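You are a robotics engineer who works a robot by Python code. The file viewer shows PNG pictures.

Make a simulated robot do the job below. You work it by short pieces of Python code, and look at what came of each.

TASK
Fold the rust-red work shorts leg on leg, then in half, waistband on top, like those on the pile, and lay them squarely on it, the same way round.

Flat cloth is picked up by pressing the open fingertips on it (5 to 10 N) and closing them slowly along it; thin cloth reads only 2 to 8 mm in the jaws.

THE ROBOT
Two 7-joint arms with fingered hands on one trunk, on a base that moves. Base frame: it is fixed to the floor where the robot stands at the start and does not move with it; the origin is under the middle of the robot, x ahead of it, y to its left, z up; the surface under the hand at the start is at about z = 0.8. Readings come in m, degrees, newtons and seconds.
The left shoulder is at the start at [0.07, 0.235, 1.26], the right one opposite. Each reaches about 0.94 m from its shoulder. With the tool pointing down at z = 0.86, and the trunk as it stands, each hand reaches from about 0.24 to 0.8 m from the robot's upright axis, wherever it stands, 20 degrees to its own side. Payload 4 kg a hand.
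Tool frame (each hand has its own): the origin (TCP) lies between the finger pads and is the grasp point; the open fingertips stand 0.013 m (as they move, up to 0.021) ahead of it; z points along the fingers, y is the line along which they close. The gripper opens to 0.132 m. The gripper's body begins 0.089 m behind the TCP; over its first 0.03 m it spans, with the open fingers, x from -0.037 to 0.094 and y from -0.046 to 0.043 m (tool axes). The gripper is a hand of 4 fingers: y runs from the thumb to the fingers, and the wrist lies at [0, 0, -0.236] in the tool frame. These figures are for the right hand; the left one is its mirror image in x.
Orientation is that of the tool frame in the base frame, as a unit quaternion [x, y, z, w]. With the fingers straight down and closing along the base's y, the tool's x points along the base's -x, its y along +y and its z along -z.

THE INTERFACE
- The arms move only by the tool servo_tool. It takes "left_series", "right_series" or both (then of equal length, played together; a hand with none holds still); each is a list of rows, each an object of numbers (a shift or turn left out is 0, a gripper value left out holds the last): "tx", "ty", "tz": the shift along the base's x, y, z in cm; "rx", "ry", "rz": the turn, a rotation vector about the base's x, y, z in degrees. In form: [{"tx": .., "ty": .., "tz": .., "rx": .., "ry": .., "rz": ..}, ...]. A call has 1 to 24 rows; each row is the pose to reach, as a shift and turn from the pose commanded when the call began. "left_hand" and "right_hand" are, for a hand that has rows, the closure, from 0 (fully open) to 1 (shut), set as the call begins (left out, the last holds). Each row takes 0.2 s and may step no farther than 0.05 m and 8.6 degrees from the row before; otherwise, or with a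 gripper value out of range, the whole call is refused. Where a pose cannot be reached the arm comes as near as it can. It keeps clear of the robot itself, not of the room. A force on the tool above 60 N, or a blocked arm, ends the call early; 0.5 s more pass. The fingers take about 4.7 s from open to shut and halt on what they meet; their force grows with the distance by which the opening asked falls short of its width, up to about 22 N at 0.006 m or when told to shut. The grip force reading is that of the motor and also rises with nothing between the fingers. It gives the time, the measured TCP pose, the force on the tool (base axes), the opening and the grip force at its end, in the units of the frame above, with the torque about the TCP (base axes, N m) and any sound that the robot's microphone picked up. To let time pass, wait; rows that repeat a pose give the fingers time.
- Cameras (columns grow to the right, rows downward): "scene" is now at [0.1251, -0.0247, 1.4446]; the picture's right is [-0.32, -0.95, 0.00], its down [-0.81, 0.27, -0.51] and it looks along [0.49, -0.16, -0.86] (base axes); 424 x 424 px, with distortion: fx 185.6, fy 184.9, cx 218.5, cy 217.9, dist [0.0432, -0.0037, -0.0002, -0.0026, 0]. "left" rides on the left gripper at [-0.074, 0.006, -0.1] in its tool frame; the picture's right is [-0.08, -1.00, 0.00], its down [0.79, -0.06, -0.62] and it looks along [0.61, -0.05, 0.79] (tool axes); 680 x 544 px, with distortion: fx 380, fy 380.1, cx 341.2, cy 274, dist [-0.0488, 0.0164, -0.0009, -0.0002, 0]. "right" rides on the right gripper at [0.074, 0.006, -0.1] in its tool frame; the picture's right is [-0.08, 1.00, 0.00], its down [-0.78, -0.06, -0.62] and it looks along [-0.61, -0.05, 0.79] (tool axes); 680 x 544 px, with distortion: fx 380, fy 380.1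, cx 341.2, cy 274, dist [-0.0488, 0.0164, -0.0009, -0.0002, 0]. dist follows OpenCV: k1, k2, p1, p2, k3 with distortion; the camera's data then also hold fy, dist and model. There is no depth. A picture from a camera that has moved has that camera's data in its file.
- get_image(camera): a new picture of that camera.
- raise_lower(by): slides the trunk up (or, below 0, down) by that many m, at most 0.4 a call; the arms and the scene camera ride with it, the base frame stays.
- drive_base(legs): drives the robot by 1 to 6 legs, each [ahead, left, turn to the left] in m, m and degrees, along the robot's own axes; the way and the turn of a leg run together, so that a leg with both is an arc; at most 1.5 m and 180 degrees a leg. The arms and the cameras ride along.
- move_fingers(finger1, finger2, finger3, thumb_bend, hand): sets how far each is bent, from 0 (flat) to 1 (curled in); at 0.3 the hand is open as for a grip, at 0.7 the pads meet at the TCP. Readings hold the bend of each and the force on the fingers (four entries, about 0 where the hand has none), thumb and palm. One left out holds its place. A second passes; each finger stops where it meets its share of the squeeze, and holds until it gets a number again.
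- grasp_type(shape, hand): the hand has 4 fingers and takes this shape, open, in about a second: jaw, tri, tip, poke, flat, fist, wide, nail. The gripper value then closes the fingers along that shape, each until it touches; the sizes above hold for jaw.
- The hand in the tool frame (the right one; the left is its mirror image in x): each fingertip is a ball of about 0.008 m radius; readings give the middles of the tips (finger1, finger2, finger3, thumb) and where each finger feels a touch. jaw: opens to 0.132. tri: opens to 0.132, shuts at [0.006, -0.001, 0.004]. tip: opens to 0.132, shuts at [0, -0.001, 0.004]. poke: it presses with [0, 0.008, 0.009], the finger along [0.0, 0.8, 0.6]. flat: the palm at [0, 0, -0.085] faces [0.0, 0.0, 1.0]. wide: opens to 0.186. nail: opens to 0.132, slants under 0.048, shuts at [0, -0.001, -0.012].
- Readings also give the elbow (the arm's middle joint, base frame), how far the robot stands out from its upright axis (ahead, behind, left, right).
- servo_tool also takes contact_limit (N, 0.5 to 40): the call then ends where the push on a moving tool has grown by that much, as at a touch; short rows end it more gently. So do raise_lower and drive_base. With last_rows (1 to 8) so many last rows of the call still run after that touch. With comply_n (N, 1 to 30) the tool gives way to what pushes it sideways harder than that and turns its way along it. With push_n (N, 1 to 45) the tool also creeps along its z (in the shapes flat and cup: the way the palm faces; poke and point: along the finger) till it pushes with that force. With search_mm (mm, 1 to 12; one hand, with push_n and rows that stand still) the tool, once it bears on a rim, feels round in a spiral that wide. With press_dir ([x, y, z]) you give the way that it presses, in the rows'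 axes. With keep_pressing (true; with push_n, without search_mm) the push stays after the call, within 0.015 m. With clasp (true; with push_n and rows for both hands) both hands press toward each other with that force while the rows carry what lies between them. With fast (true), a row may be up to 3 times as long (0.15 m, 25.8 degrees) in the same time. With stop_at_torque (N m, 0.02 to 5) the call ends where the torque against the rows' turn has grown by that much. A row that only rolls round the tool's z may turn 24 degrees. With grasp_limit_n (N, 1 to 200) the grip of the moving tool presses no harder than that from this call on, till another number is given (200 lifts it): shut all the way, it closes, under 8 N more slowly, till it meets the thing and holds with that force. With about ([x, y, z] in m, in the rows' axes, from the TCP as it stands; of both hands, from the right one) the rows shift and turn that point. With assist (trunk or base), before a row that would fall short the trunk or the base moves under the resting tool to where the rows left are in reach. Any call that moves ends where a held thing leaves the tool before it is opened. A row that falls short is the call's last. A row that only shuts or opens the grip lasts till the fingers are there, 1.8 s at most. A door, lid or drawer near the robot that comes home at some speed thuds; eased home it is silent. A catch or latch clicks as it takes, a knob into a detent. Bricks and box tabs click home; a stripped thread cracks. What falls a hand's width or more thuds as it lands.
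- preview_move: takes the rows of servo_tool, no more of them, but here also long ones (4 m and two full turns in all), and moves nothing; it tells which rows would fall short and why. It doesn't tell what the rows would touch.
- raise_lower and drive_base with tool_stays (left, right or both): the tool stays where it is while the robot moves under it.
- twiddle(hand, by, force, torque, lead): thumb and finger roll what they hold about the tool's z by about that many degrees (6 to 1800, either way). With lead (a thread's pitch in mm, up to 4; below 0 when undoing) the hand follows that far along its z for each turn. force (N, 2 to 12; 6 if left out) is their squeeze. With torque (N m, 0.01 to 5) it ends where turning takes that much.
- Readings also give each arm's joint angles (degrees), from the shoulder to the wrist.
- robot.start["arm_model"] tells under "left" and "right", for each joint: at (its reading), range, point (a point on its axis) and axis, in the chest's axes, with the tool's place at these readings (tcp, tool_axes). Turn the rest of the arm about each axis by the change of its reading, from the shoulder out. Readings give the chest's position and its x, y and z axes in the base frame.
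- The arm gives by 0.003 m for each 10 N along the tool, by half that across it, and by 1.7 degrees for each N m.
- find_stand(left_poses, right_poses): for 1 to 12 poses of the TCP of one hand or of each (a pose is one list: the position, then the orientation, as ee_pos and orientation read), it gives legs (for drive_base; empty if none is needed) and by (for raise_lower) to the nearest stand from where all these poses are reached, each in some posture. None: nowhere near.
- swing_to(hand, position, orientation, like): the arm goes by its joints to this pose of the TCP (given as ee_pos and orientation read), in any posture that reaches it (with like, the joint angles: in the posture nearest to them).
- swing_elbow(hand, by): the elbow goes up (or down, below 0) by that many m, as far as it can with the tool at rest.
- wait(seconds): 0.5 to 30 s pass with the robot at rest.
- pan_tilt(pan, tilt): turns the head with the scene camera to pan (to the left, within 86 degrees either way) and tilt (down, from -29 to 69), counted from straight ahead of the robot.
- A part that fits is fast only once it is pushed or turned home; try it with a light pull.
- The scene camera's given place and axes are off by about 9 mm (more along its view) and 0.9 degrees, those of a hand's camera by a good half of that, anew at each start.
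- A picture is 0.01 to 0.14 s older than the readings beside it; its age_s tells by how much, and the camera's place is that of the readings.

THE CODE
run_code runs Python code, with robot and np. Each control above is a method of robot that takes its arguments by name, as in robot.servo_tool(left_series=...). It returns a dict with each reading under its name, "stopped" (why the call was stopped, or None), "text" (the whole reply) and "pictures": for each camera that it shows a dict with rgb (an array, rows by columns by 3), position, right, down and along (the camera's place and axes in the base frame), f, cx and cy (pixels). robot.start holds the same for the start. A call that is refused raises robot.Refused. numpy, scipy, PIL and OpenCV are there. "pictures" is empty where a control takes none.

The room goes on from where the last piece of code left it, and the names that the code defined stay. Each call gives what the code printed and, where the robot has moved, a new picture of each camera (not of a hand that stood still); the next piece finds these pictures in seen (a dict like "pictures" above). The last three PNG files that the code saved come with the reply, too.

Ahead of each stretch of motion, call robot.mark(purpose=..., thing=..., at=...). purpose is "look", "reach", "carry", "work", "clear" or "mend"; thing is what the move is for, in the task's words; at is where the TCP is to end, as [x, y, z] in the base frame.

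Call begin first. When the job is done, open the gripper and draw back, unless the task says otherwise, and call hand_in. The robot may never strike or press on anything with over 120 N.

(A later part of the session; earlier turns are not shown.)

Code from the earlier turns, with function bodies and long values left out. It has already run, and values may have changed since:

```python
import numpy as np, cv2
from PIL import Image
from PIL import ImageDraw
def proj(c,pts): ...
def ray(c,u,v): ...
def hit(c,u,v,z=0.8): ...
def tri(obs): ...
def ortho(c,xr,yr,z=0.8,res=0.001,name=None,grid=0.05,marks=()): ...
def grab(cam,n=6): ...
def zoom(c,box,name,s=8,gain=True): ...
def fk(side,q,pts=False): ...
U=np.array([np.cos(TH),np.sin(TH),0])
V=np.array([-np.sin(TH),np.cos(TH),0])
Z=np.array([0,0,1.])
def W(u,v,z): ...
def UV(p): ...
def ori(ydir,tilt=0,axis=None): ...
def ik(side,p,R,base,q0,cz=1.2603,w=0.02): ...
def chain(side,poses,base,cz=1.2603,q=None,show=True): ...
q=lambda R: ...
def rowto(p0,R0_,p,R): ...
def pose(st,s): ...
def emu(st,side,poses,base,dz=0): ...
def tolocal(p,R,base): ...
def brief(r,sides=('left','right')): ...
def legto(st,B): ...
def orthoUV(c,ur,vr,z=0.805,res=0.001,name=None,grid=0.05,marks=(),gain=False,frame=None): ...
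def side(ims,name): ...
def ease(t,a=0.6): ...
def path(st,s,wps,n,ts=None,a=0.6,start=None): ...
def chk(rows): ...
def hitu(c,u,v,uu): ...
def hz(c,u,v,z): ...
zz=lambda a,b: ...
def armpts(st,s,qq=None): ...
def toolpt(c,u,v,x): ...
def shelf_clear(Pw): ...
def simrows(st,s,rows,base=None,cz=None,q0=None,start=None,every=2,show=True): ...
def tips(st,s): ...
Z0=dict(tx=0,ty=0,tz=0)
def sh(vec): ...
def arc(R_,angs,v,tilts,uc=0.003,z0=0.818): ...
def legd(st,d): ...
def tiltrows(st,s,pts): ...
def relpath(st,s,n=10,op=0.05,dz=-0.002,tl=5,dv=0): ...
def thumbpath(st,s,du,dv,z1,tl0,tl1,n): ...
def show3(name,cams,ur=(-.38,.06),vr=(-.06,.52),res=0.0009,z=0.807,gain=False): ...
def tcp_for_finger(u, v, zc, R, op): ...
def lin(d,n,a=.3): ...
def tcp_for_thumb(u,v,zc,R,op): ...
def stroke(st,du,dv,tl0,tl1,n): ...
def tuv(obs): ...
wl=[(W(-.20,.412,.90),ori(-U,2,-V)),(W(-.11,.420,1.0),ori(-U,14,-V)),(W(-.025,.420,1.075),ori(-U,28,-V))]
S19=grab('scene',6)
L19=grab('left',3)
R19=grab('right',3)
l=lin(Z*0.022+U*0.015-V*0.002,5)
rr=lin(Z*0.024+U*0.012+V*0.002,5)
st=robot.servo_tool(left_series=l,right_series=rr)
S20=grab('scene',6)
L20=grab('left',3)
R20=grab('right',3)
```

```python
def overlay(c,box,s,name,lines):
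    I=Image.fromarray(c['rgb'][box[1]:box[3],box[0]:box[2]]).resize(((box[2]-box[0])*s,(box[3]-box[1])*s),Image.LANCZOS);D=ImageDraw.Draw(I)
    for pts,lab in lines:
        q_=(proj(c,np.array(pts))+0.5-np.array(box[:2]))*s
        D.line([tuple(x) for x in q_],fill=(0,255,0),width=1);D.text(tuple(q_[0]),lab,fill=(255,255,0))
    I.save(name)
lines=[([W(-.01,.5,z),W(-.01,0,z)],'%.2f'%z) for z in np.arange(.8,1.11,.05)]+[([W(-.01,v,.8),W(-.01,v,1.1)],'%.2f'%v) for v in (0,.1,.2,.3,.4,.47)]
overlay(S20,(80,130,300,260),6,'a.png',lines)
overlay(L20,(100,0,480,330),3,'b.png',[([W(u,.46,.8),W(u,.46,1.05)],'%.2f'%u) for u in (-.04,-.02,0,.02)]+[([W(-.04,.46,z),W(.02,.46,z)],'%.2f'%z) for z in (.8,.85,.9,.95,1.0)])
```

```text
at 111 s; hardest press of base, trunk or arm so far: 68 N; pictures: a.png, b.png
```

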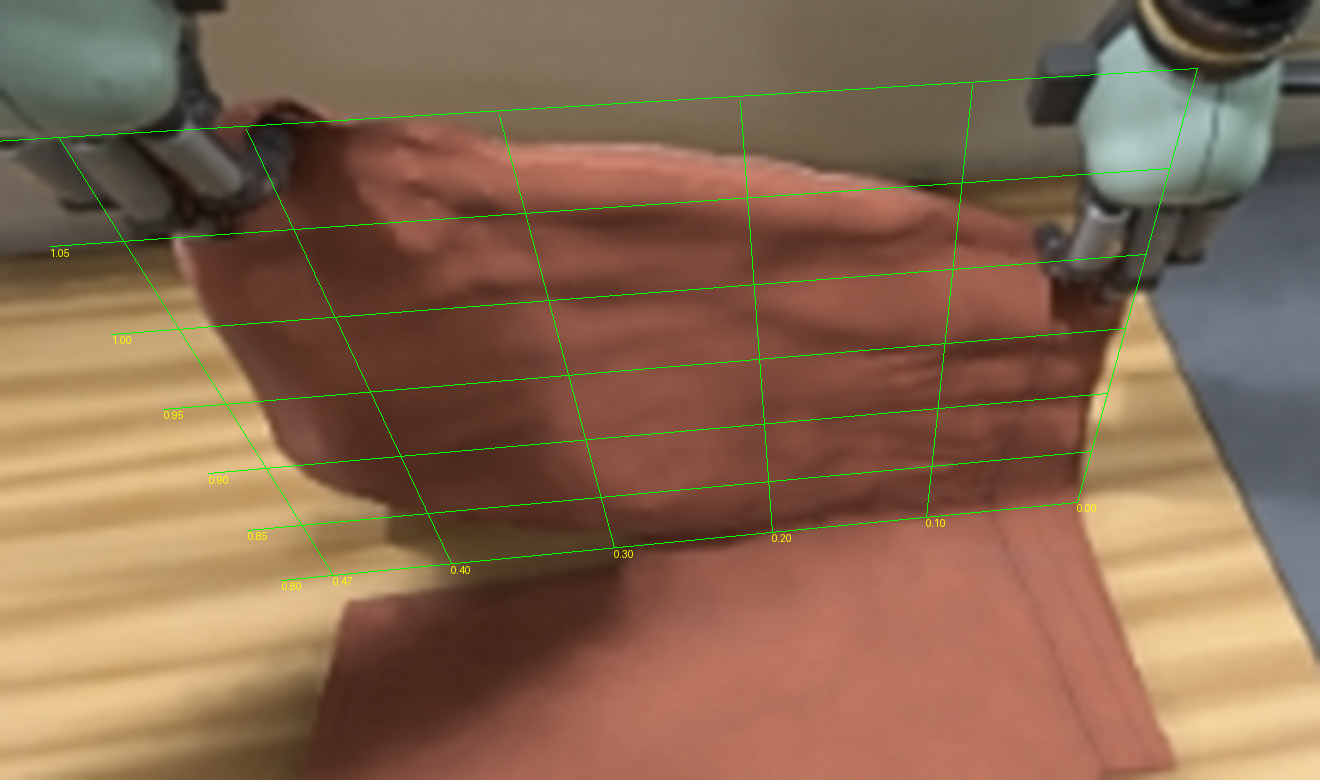

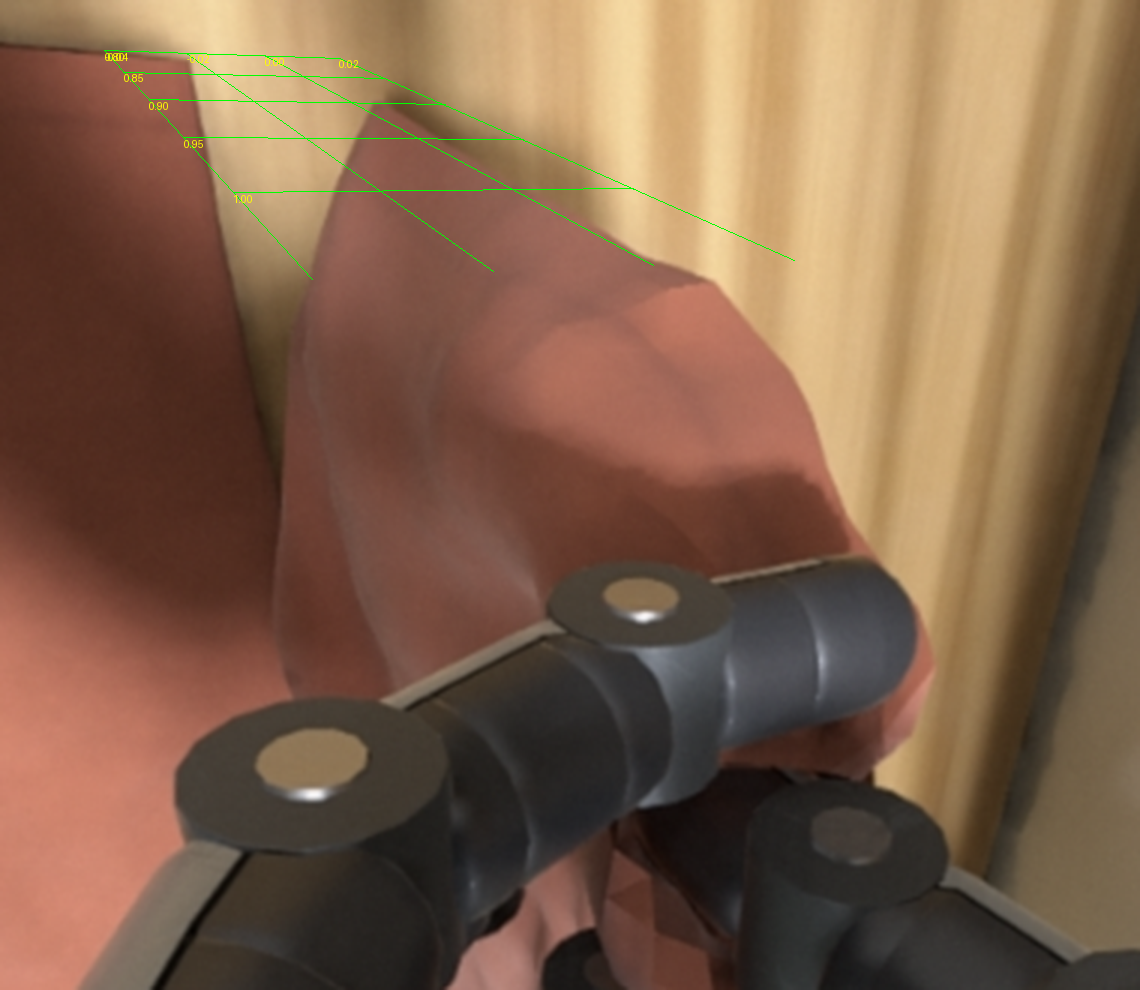

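```python
l=path(st,'left',[(W(-.032,.418,.995),ori(-U,24,-V))],8);rr=path(st,'right',[(W(-.027,.034,.962),ori(-U,22,-V))],8)
pv=robot.preview_move(left_series=l,right_series=rr)['text'];print(pv)
robot.mark(purpose='work',thing='fold the rust-red work shorts leg on leg',at=[float(x) for x in W(-.27,.418,.83)])
st=robot.servo_tool(left_series=l,right_series=rr);brief(st)
La=grab('left',2)
st=robot.drive_base(legs=[legd(st,-0.10*U)]);brief(st)
S21=grab('scene',6);L21=grab('left',3);R21=grab('right',3)
zoom(S21,(90,150,300,310),'c.png',6,gain=True)
side([Image.fromarray(c['rgb']) for c in (La,L21,R21)],'a.png')
```

```text
every row is in reach
left fingertips at the last pose, as now bent (base frame): [[0.66, 0.051, 0.999], [0.639, 0.031, 0.981], [0.653, 0.006, 0.998], [0.649, 0.029, 0.994]]
right fingertips at the last pose, as now bent (base frame): [[0.608, -0.376, 0.967], [0.592, -0.351, 0.95], [0.609, -0.33, 0.964], [0.604, -0.353, 0.961]]
t 113.4 stopped None base [0.0718, -0.0835, -11.7] chest [0.0793, -0.086, 1.1701]
left [0.6472 0.0295 0.9951] uv [-0.032  0.418] F [0.1, -0.4, -1.0] w 0.0 gf 21.7 ff [0.1, 0.0, 0.0, 0.1, 0.1, 0.1] q [135.4, 44.2, -124.2, 124.7, -67.7, 1.6, -9.7]
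right [ 0.6012 -0.3524  0.9617] uv [-0.028  0.034] F [-0.8, 0.3, -0.7] w 0.0 gf 21.9 ff [0.0, 0.0, 0.1, 0.0, 0.0, 0.1] q [122.5, 35.1, -116.1, 114.8, -66.6, 0.2, -16.2]
t 115.4 stopped None base [-0.0216, -0.0722, -11.8] chest [-0.0193, -0.0735, 1.17]
left [0.5493 0.042  0.995 ] uv [-0.131  0.418] F [0.6, -0.9, -0.9] w 0.0 gf 22.0 ff [0.0, 0.0, 0.1, 0.0, 0.0, 0.0] q [135.3, 44.1, -124.2, 124.5, -67.7, 1.6, -9.8]
right [ 0.5038 -0.3396  0.9615] uv [-0.126  0.034] F [-0.6, 0.8, -0.5] w 0.0 gf 22.2 ff [0.0, 0.0, 0.0, 0.0, 0.0, 0.1] q [122.5, 35.1, -116.1, 115.0, -66.5, -0.3, -16.0]
at 117 s; hardest press of base, trunk or arm so far: 68 N; pictures: scene, right, left, c.png
```

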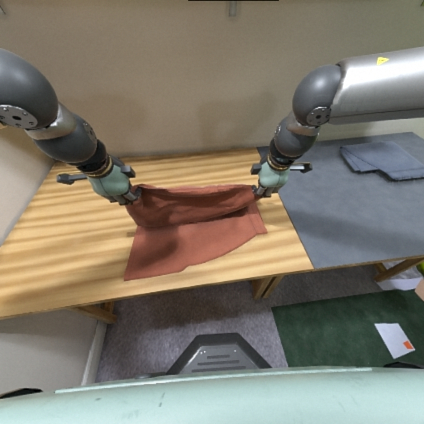

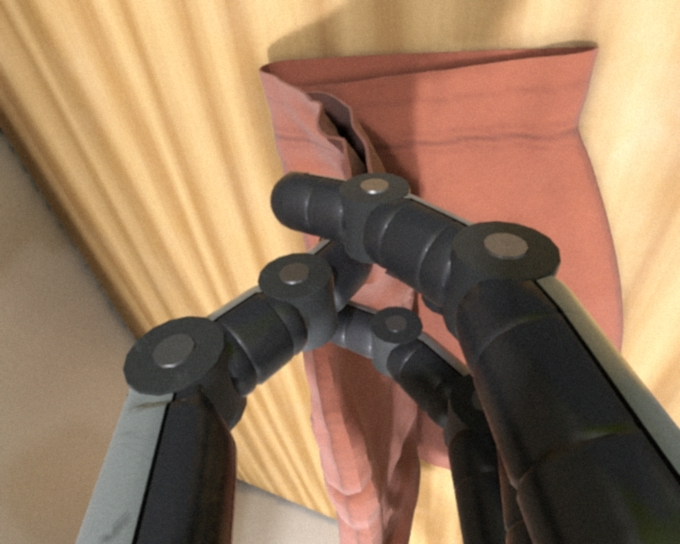

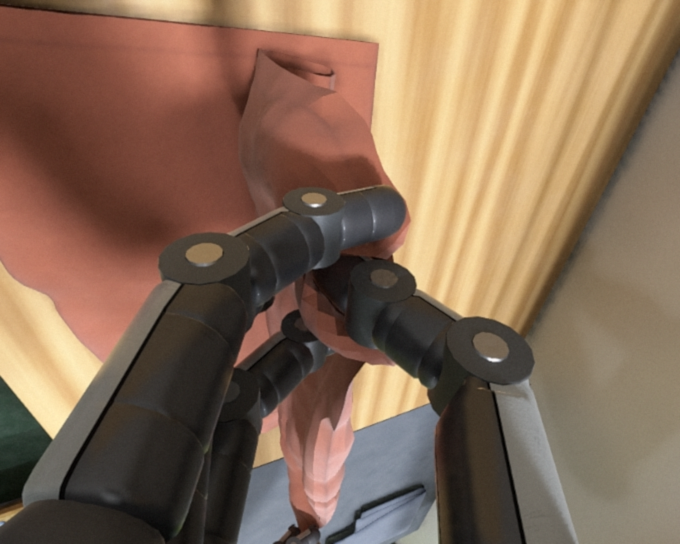

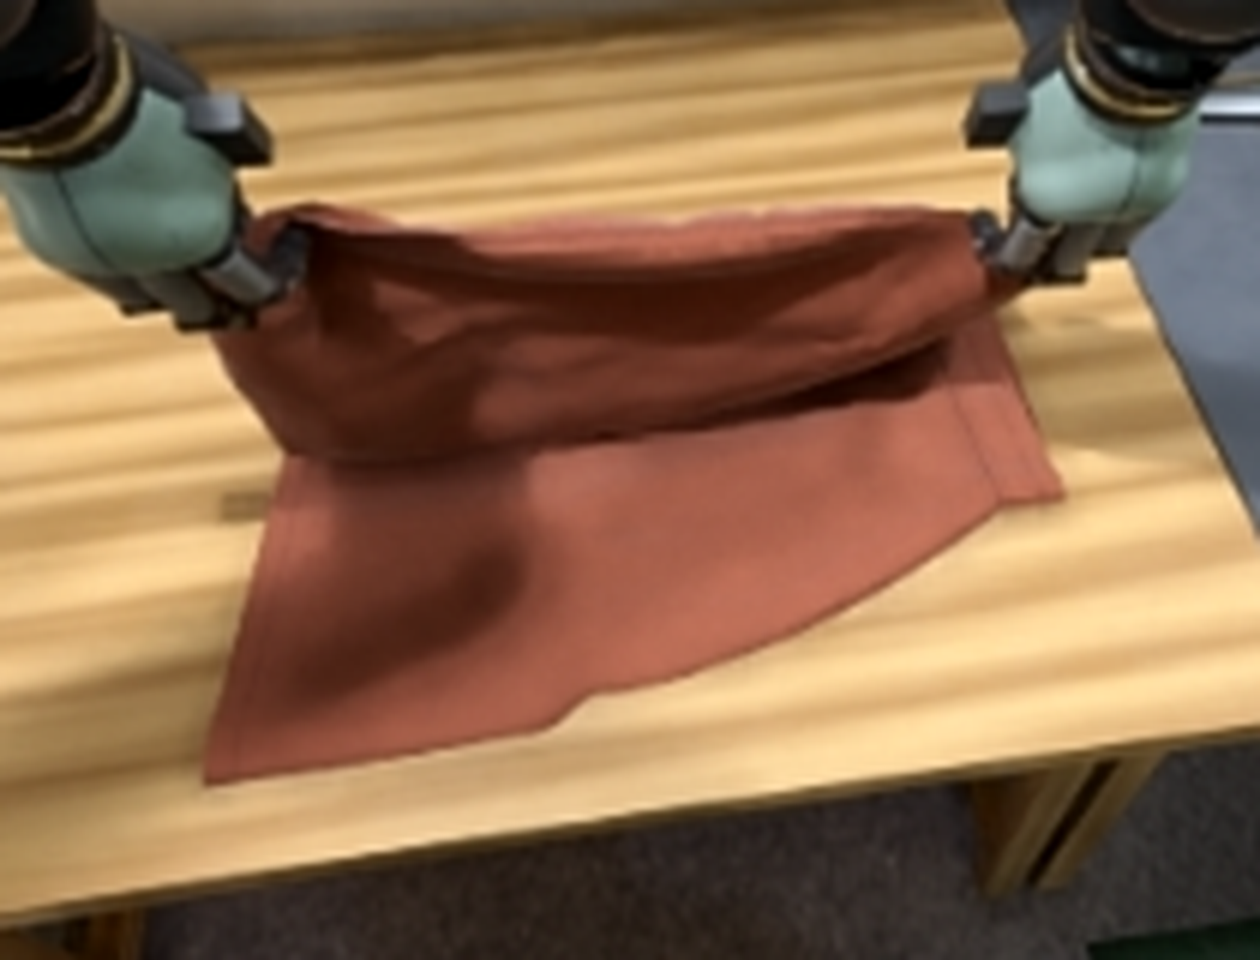

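```python
print(hz(L21,333,75,.808).round(3),hz(L21,378,43,.804).round(3),hz(R21,260,69,.81).round(3),hz(R21,598,46,.804).round(3))
l=path(st,'left',[(W(-.208,.418,.915),ori(-U,17,-V)),(W(-.270,.419,.831),ori(-U,11,-V))],13,ts=[0,.5,1])
rr=path(st,'right',[(W(-.168,.034,.90),ori(-U,21,-V)),(W(-.193,.033,.833),ori(-U,20,-V))],13,ts=[0,.5,1])
pv=robot.preview_move(left_series=l,right_series=rr)['text'];print(pv)
if pv.startswith('every'):
    st=robot.servo_tool(left_series=l,right_series=rr);brief(st)
    S22=grab('scene',6);L22=grab('left',3);R22=grab('right',3)
    zoom(S22,(100,180,290,310),'c.png',7,gain=True)
    show3('a.png',[S22,L22,R22],z=0.807)
```

```text
[-0.057  0.437  0.808] [-0.021  0.458  0.804] [-0.007  0.003  0.81 ] [-0.205 -0.006  0.804]
every row is in reach
left fingertips at the last pose, as now bent (base frame): [[0.425, 0.083, 0.834], [0.401, 0.063, 0.82], [0.417, 0.037, 0.832], [0.413, 0.061, 0.83]]
right fingertips at the last pose, as now bent (base frame): [[0.444, -0.356, 0.838], [0.427, -0.33, 0.821], [0.445, -0.309, 0.835], [0.44, -0.332, 0.832]]
t 119.7 stopped None base [-0.0214, -0.0722, -11.8] chest [-0.0191, -0.0736, 1.1693]
left [0.4116 0.0613 0.8315] uv [-0.27   0.419] F [0.1, -1.5, 0.0] w 0.0 gf 21.5 ff [0.0, 0.0, 0.0, 0.0, 0.0, 0.1] q [113.3, 47.0, -124.8, 139.2, -67.3, -13.4, 1.3]
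right [ 0.437  -0.3319  0.8335] uv [-0.193  0.033] F [-0.5, 0.4, 0.1] w 0.0 gf 21.7 ff [0.1, 0.0, 0.0, 0.0, 0.0, 0.0] q [110.3, 35.9, -122.7, 124.4, -60.6, -17.4, -10.6]
at 120 s; hardest press of base, trunk or arm so far: 68 N; pictures: scene, right, left, c.png, a.png
```

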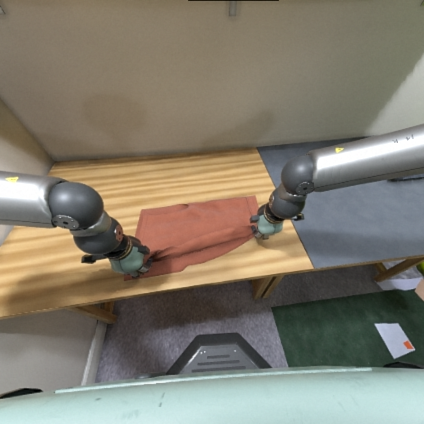

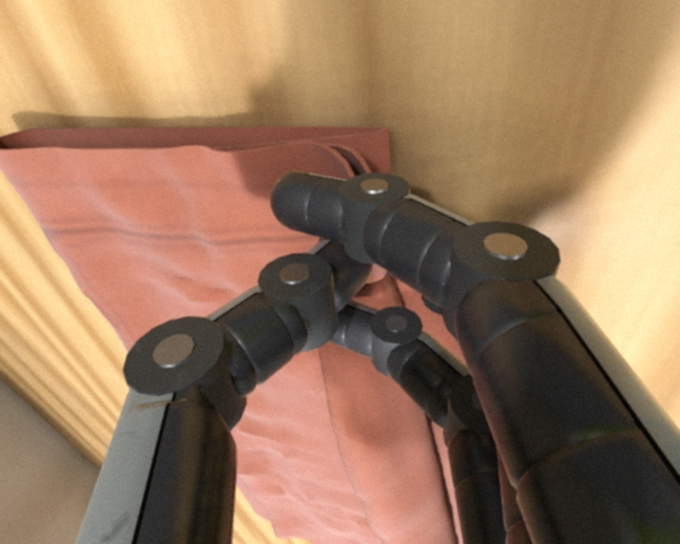

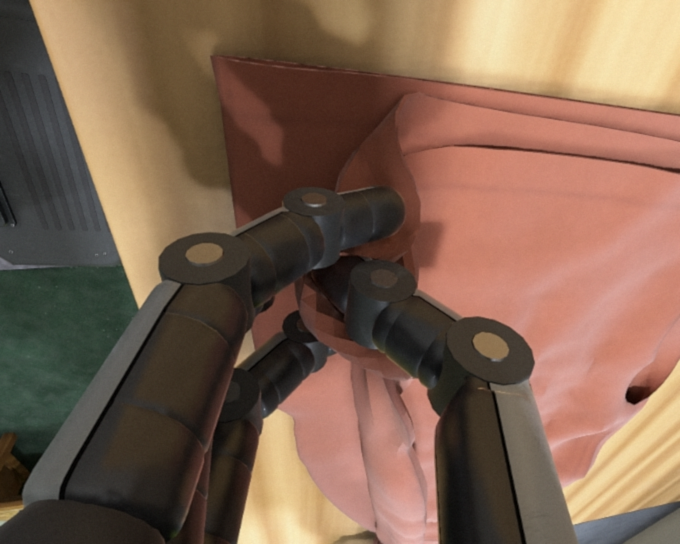

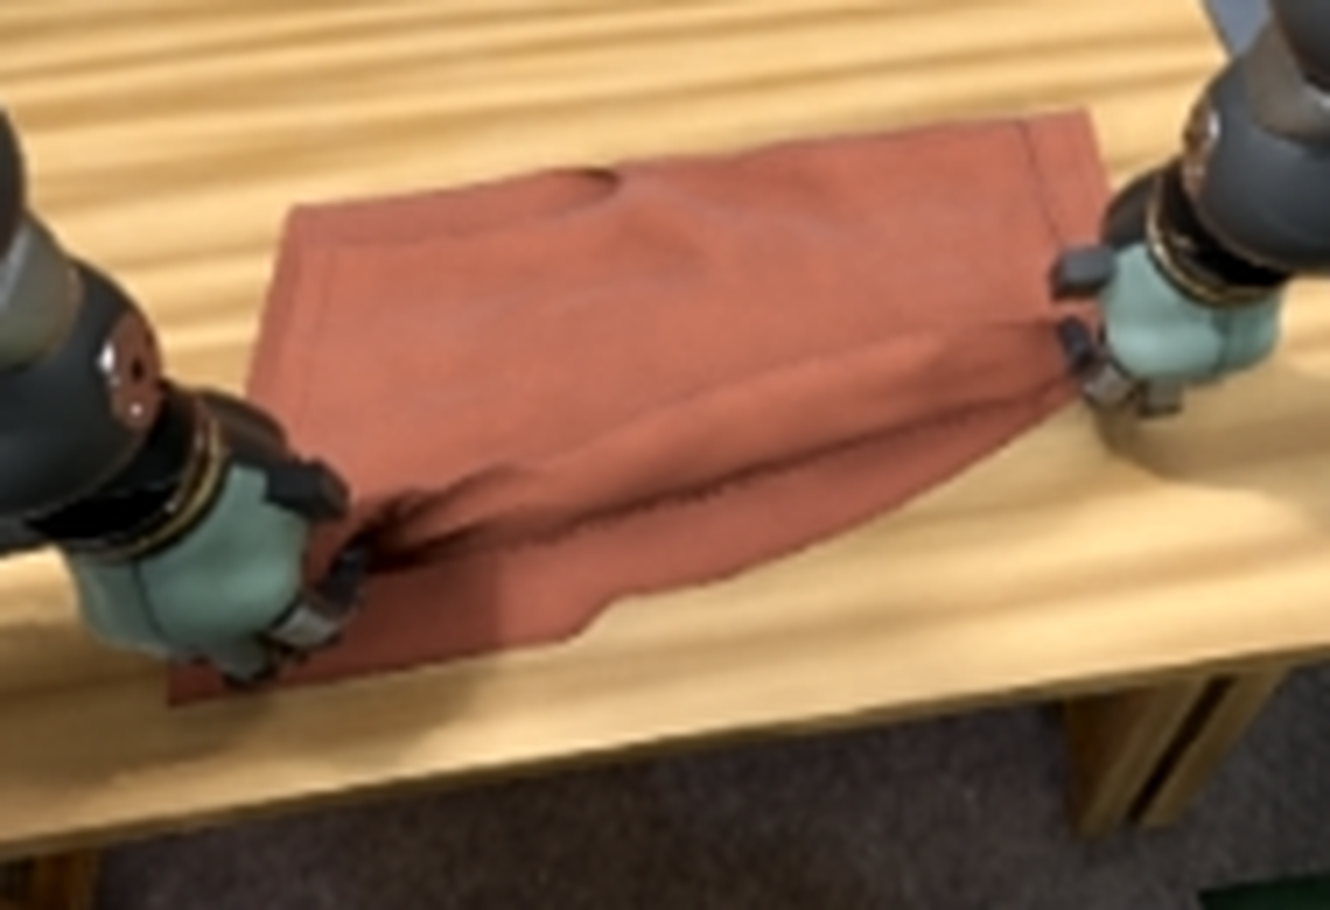

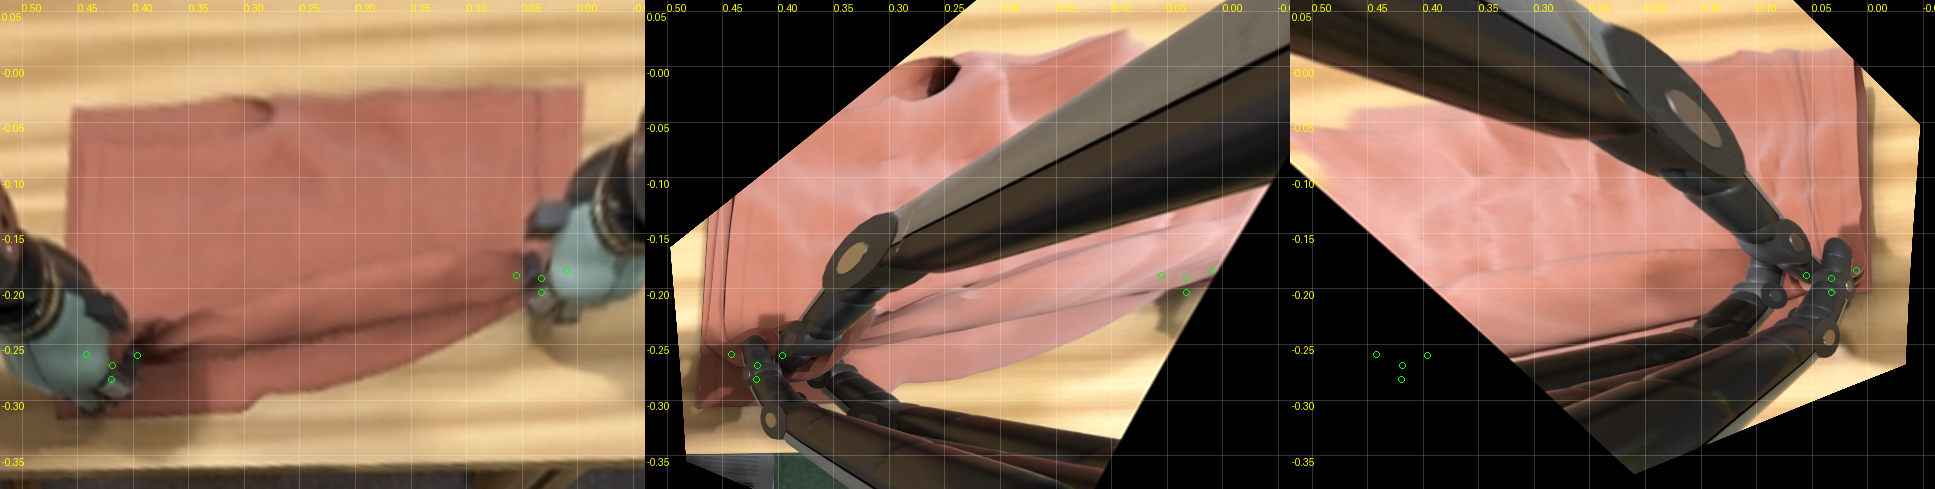

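```python
def release(st,s,tl0,tl1,n=10):
    p0,R0_=pose(st,s);out=[]
    for k in range(1,n+1):
        t=np.clip((k-1)/(n-1),0,1)
        out.append((p0-U*0.024*t+Z*(0.006*t),ori(-U,tl0+(tl1-tl0)*t,-V)))
    for k in range(1,4):
        out.append((p0-U*0.024+Z*(0.006+0.012*k),ori(-U,tl1,-V)))
    return tiltrows(st,s,out)
l=release(st,'left',11,4);rr=release(st,'right',20,10)
pv=robot.preview_move(left_series=l,right_series=rr)['text'];print(pv)
if pv.startswith('every'):
    robot.mark(purpose='clear',thing='top half of the rust-red work shorts',at=[float(x) for x in W(-.294,.419,.873)])
    st=robot.servo_tool(left_series=l,right_series=rr,left_hand=0.6,right_hand=0.6);brief(st)
    S23=grab('scene',6);L23=grab('left',3);R23=grab('right',3)
    zoom(S23,(100,180,290,310),'c.png',7,gain=True)
    show3('a.png',[S23,L23,R23],z=0.807)
```

```text
every row is in reach
left fingertips at the last pose, as now bent (base frame): [[0.402, 0.086, 0.875], [0.375, 0.066, 0.863], [0.395, 0.04, 0.874], [0.389, 0.064, 0.872]]
right fingertips at the last pose, as now bent (base frame): [[0.421, -0.353, 0.878], [0.401, -0.327, 0.865], [0.422, -0.306, 0.876], [0.416, -0.329, 0.874]]
t 122.9 stopped None base [-0.0214, -0.0722, -11.8] chest [-0.0191, -0.0736, 1.17]
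left [0.3878 0.0646 0.873 ] uv [-0.294  0.419] F [0.4, -0.3, -0.4] w 0.0526 gf 0.1 ff [0.0, 0.1, 0.0, 0.1, 0.1, 0.0] q [119.1, 48.9, -120.5, 140.9, -70.8, 1.5, 2.0]
right [ 0.4131 -0.3284  0.8752] uv [-0.218  0.033] F [-0.8, -0.4, -0.2] w 0.0524 gf 0.0 ff [0.0, 0.1, 0.0, 0.1, 0.0, 0.1] q [116.0, 36.0, -119.3, 123.6, -65.9, -0.2, -9.4]
at 123 s; hardest press of base, trunk or arm so far: 68 N; pictures: scene, right, left, c.png, a.png
```

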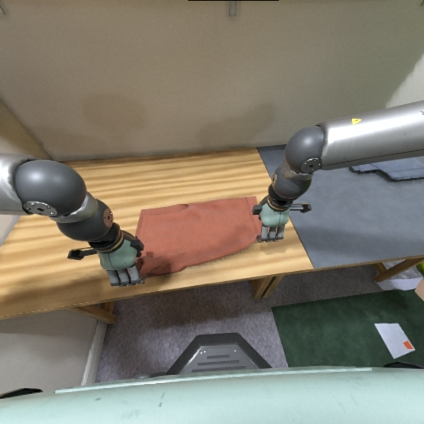

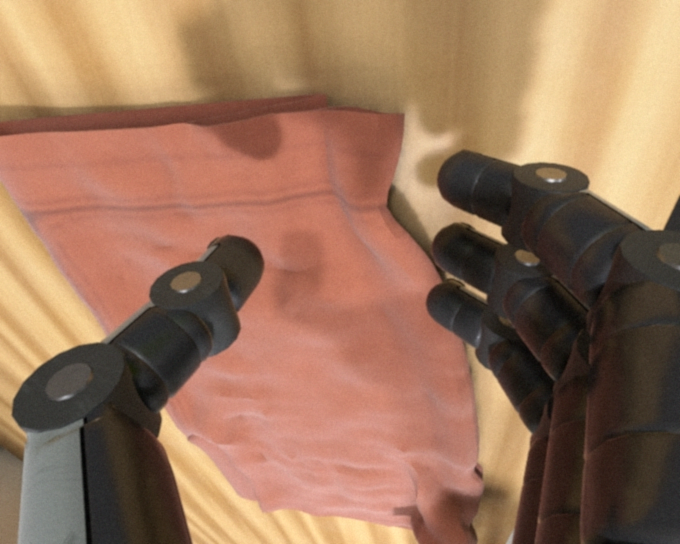

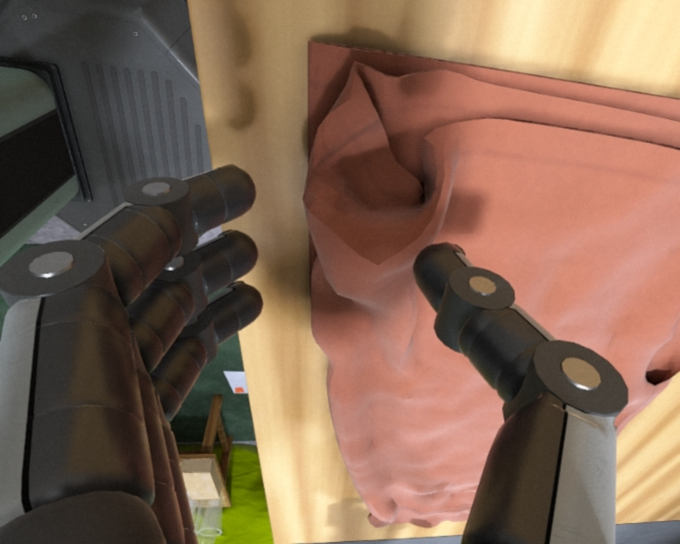

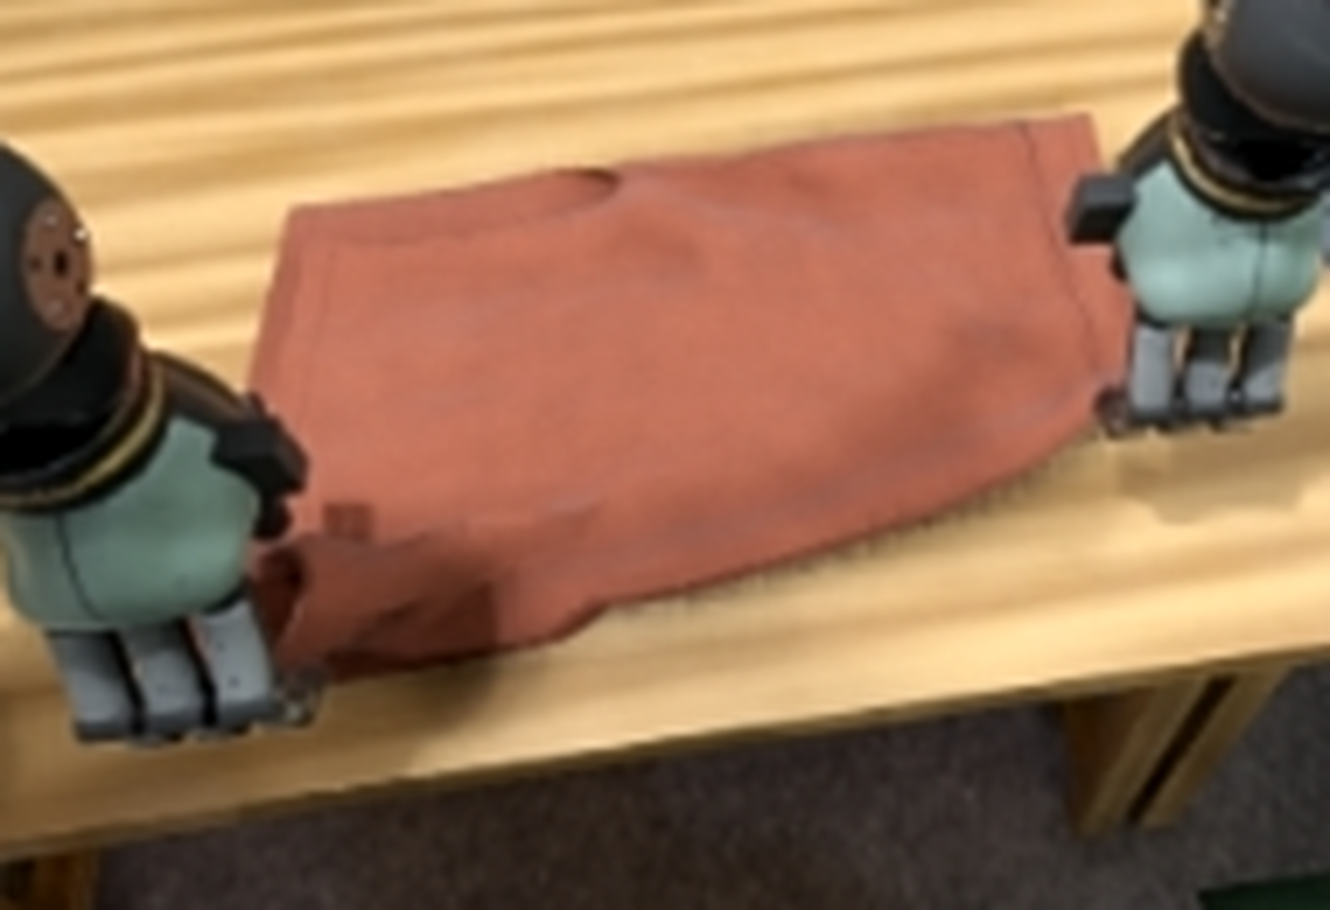

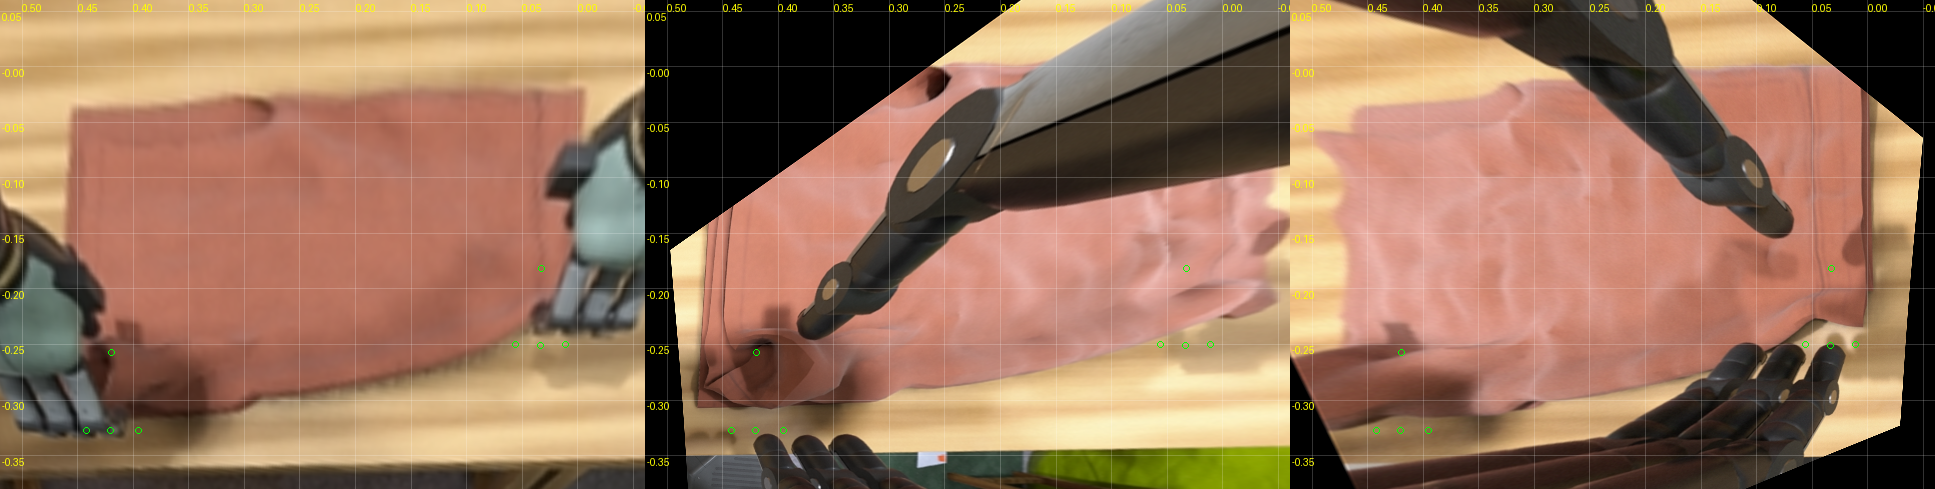

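```python
L23=grab('left',4);zoom(L23,(280,20,520,400),'a.png',4)
R23=grab('right',4);zoom(R23,(330,430,530,544),'b.png',6)
```

```text
at 123 s; hardest press of base, trunk or arm so far: 68 N; pictures: a.png, b.png
```

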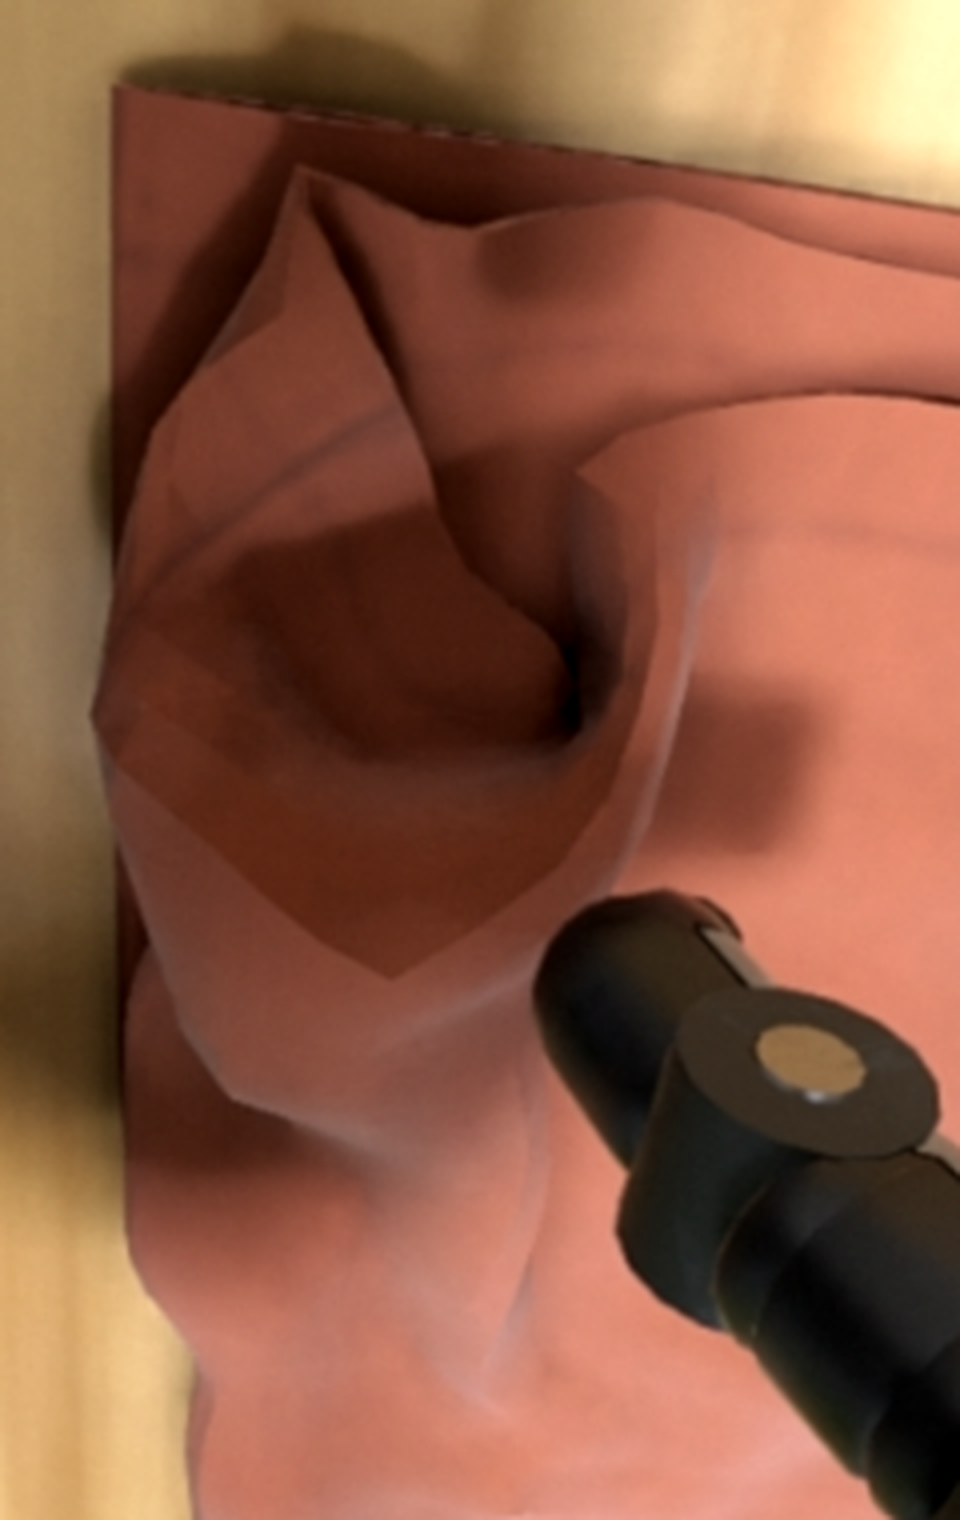

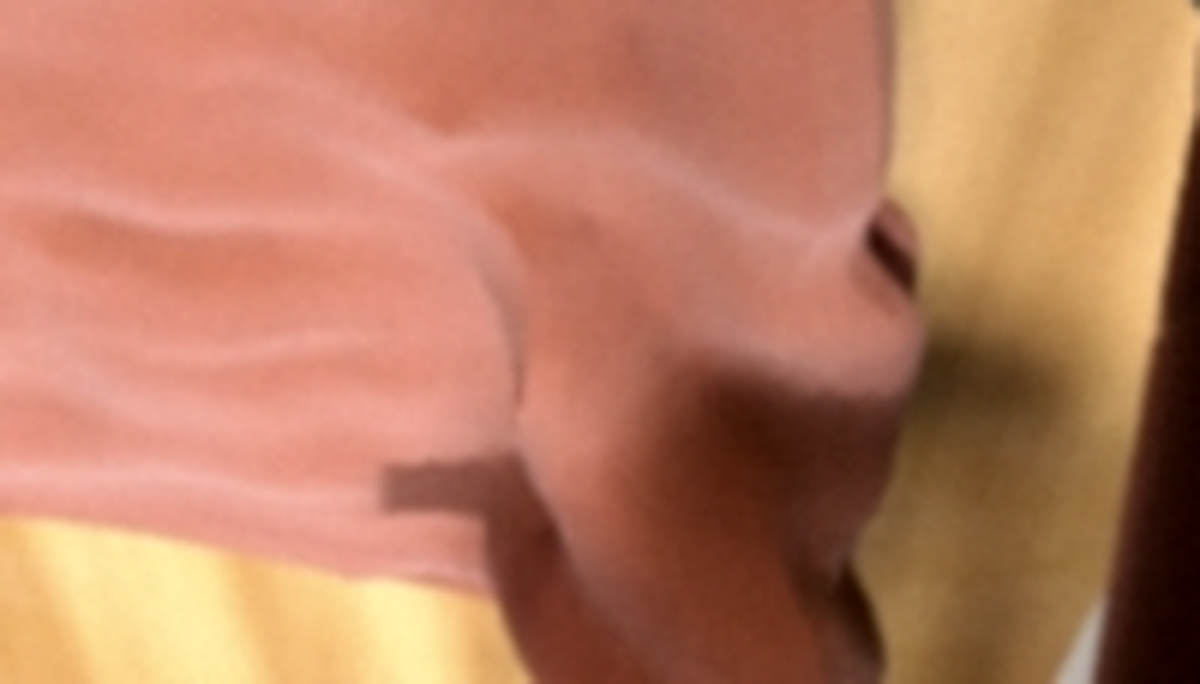

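```python
VF=0.243
l=path(st,'left',[(W(-.252,.426,.868),ori(-U,1,-V)),(W(-.249,.427,.8235),ori(-U,-1,-V))],15,ts=[0,.45,1],a=.4)
rr=path(st,'right',[(W(-.14,.15,.89),ori(-U-V)),(W(-.065,VF,.86),ori(-V))],15,ts=[0,.5,1],a=.3)
print(chk(l),chk(rr))
pv=robot.preview_move(left_series=l,right_series=rr)['text'];print(pv)
if pv.startswith('every') and chk(rr)[1]<8.6:
    robot.mark(purpose='mend',thing='dent at the hem corner of the top leg of the shorts',at=[float(x) for x in W(-.268,.427,.82)])
    st=robot.servo_tool(left_series=l,right_series=rr,right_hand=0.3);brief(st)
    L24=grab('left',3);zoom(L24,(130,0,580,450),'a.png',2)
```

```text
(np.float64(0.77), np.float64(0.56)) (np.float64(2.05), np.float64(7.19))
every row is in reach
left fingertips at the last pose, as now bent (base frame): [[0.402, 0.093, 0.819], [0.398, 0.071, 0.819], [0.397, 0.048, 0.819], [0.469, 0.061, 0.819]]
right fingertips at the last pose, as now bent (base frame): [[0.611, -0.177, 0.855], [0.588, -0.174, 0.855], [0.565, -0.171, 0.855], [0.597, -0.104, 0.856]]
t 126.6 stopped None base [-0.0214, -0.0722, -11.8] chest [-0.0183, -0.0725, 1.17]
left [0.4334 0.0663 0.8236] uv [-0.249  0.427] F [-0.3, -0.6, 0.1] w 0.0526 gf 0.1 ff [0.0, 0.1, 0.0, 0.1, 0.0, 0.0] q [111.7, 46.1, -124.2, 125.8, -66.9, 2.5, -10.1]
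right [ 0.5925 -0.1393  0.8606] uv [-0.064  0.244] F [-0.3, -0.2, -0.1] w 0.0916 gf 0.0 ff [0.0, 0.0, 0.0, 0.0, 0.0, 0.1] q [106.9, -13.7, -129.1, 55.0, -62.0, 37.5, -112.1]
at 127 s; hardest press of base, trunk or arm so far: 68 N; pictures: scene, right, left, a.png
```

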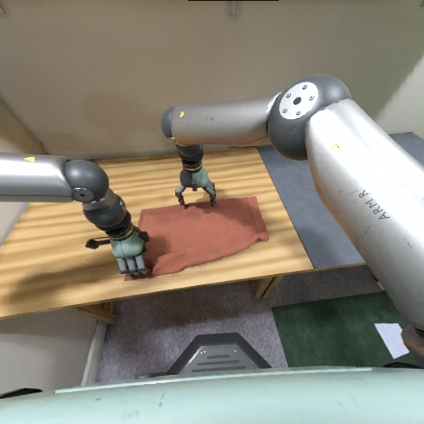

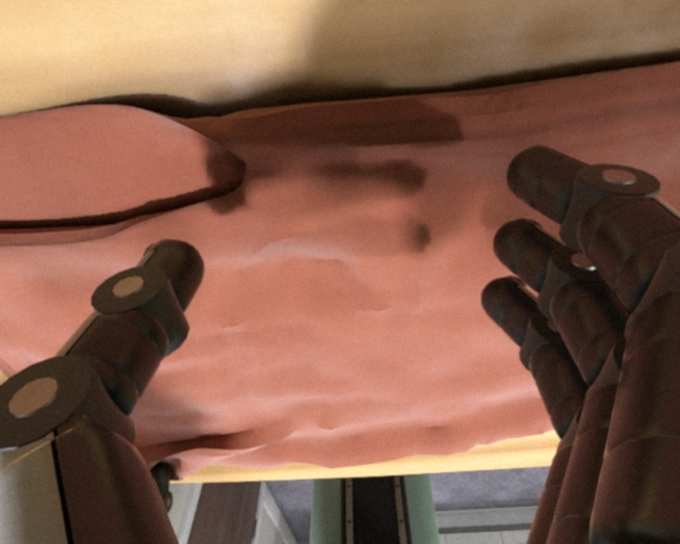

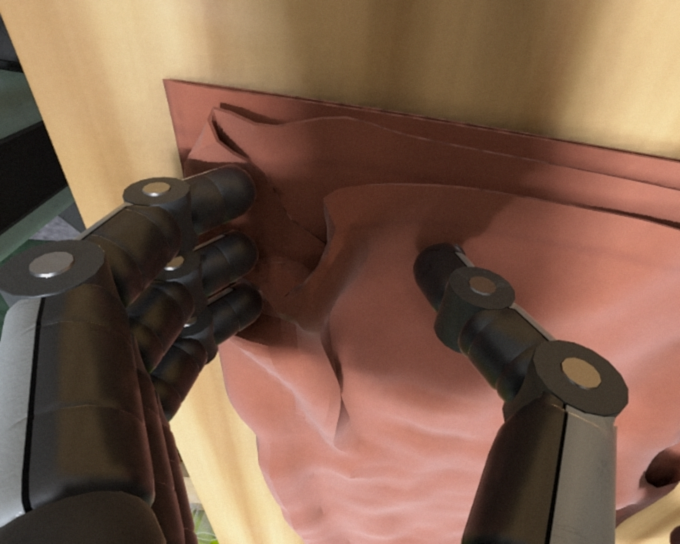

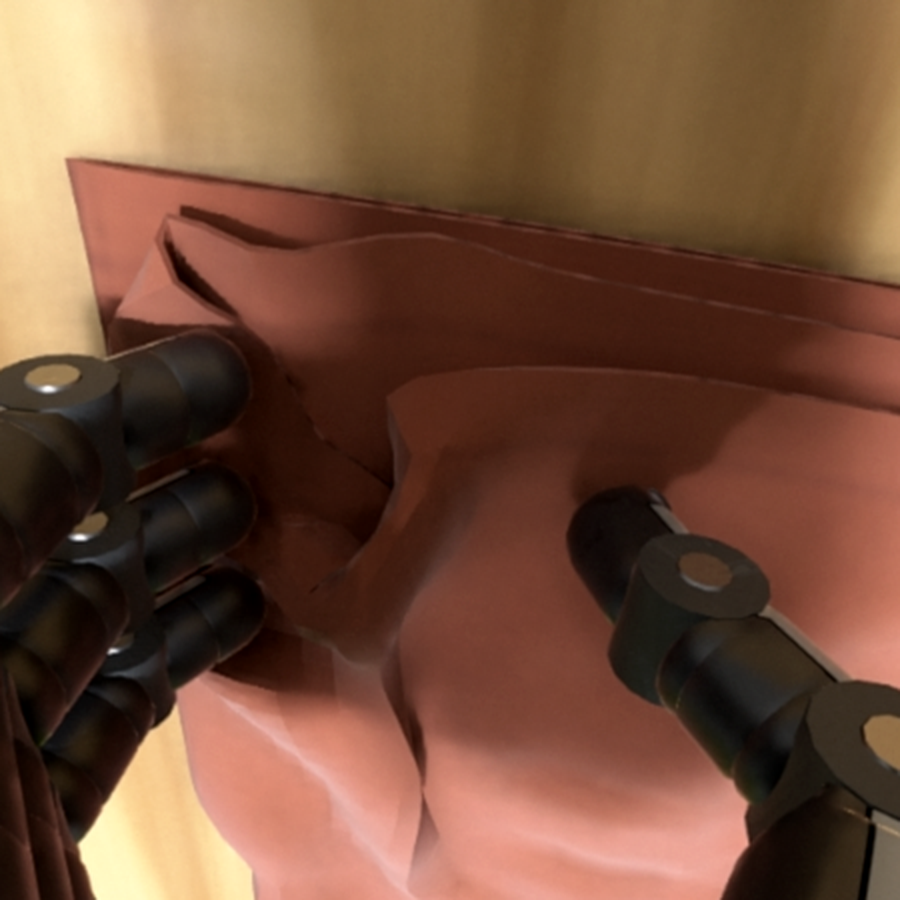

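```python
st=robot.servo_tool(left_series=[Z0]*3,push_n=3);brief(st,('left',))
st=robot.servo_tool(left_series=lin(-U*0.010,9,0)+[sh(-U*0.010)],left_hand=0.24,push_n=3);brief(st,('left',))
L24=grab('left',3);zoom(L24,(60,0,660,450),'a.png',2)
print(np.round(tips(st,'left'),4))
```

```text
t 127.4 stopped None base [-0.0214, -0.0722, -11.8] chest [-0.0181, -0.0723, 1.17]
left [0.4333 0.0667 0.8211] uv [-0.249  0.427] F [0.3, -0.9, 0.7] w 0.0526 gf 0.0 ff [0.0, 0.0, 0.0, 0.1, 0.0, 0.1] q [111.4, 46.1, -124.3, 125.7, -66.8, 2.2, -10.2]
t 129.9 stopped None base [-0.0214, -0.0722, -11.8] chest [-0.0183, -0.0725, 1.17]
left [0.4239 0.0676 0.8186] uv [-0.259  0.427] F [1.9, -0.8, 4.5] w 0.0937 gf 1.4 ff [0.1, 0.0, 0.0, 0.0, 0.0, 0.1] q [111.1, 46.7, -124.3, 127.6, -66.7, 0.7, -9.0]
[[-0.3116  0.4502  0.8137]
 [-0.3109  0.428   0.8138]
 [-0.3114  0.4043  0.8133]
 [-0.2012  0.4277  0.8142]]
at 130 s; hardest press of base, trunk or arm so far: 68 N; pictures: scene, left, a.png
```

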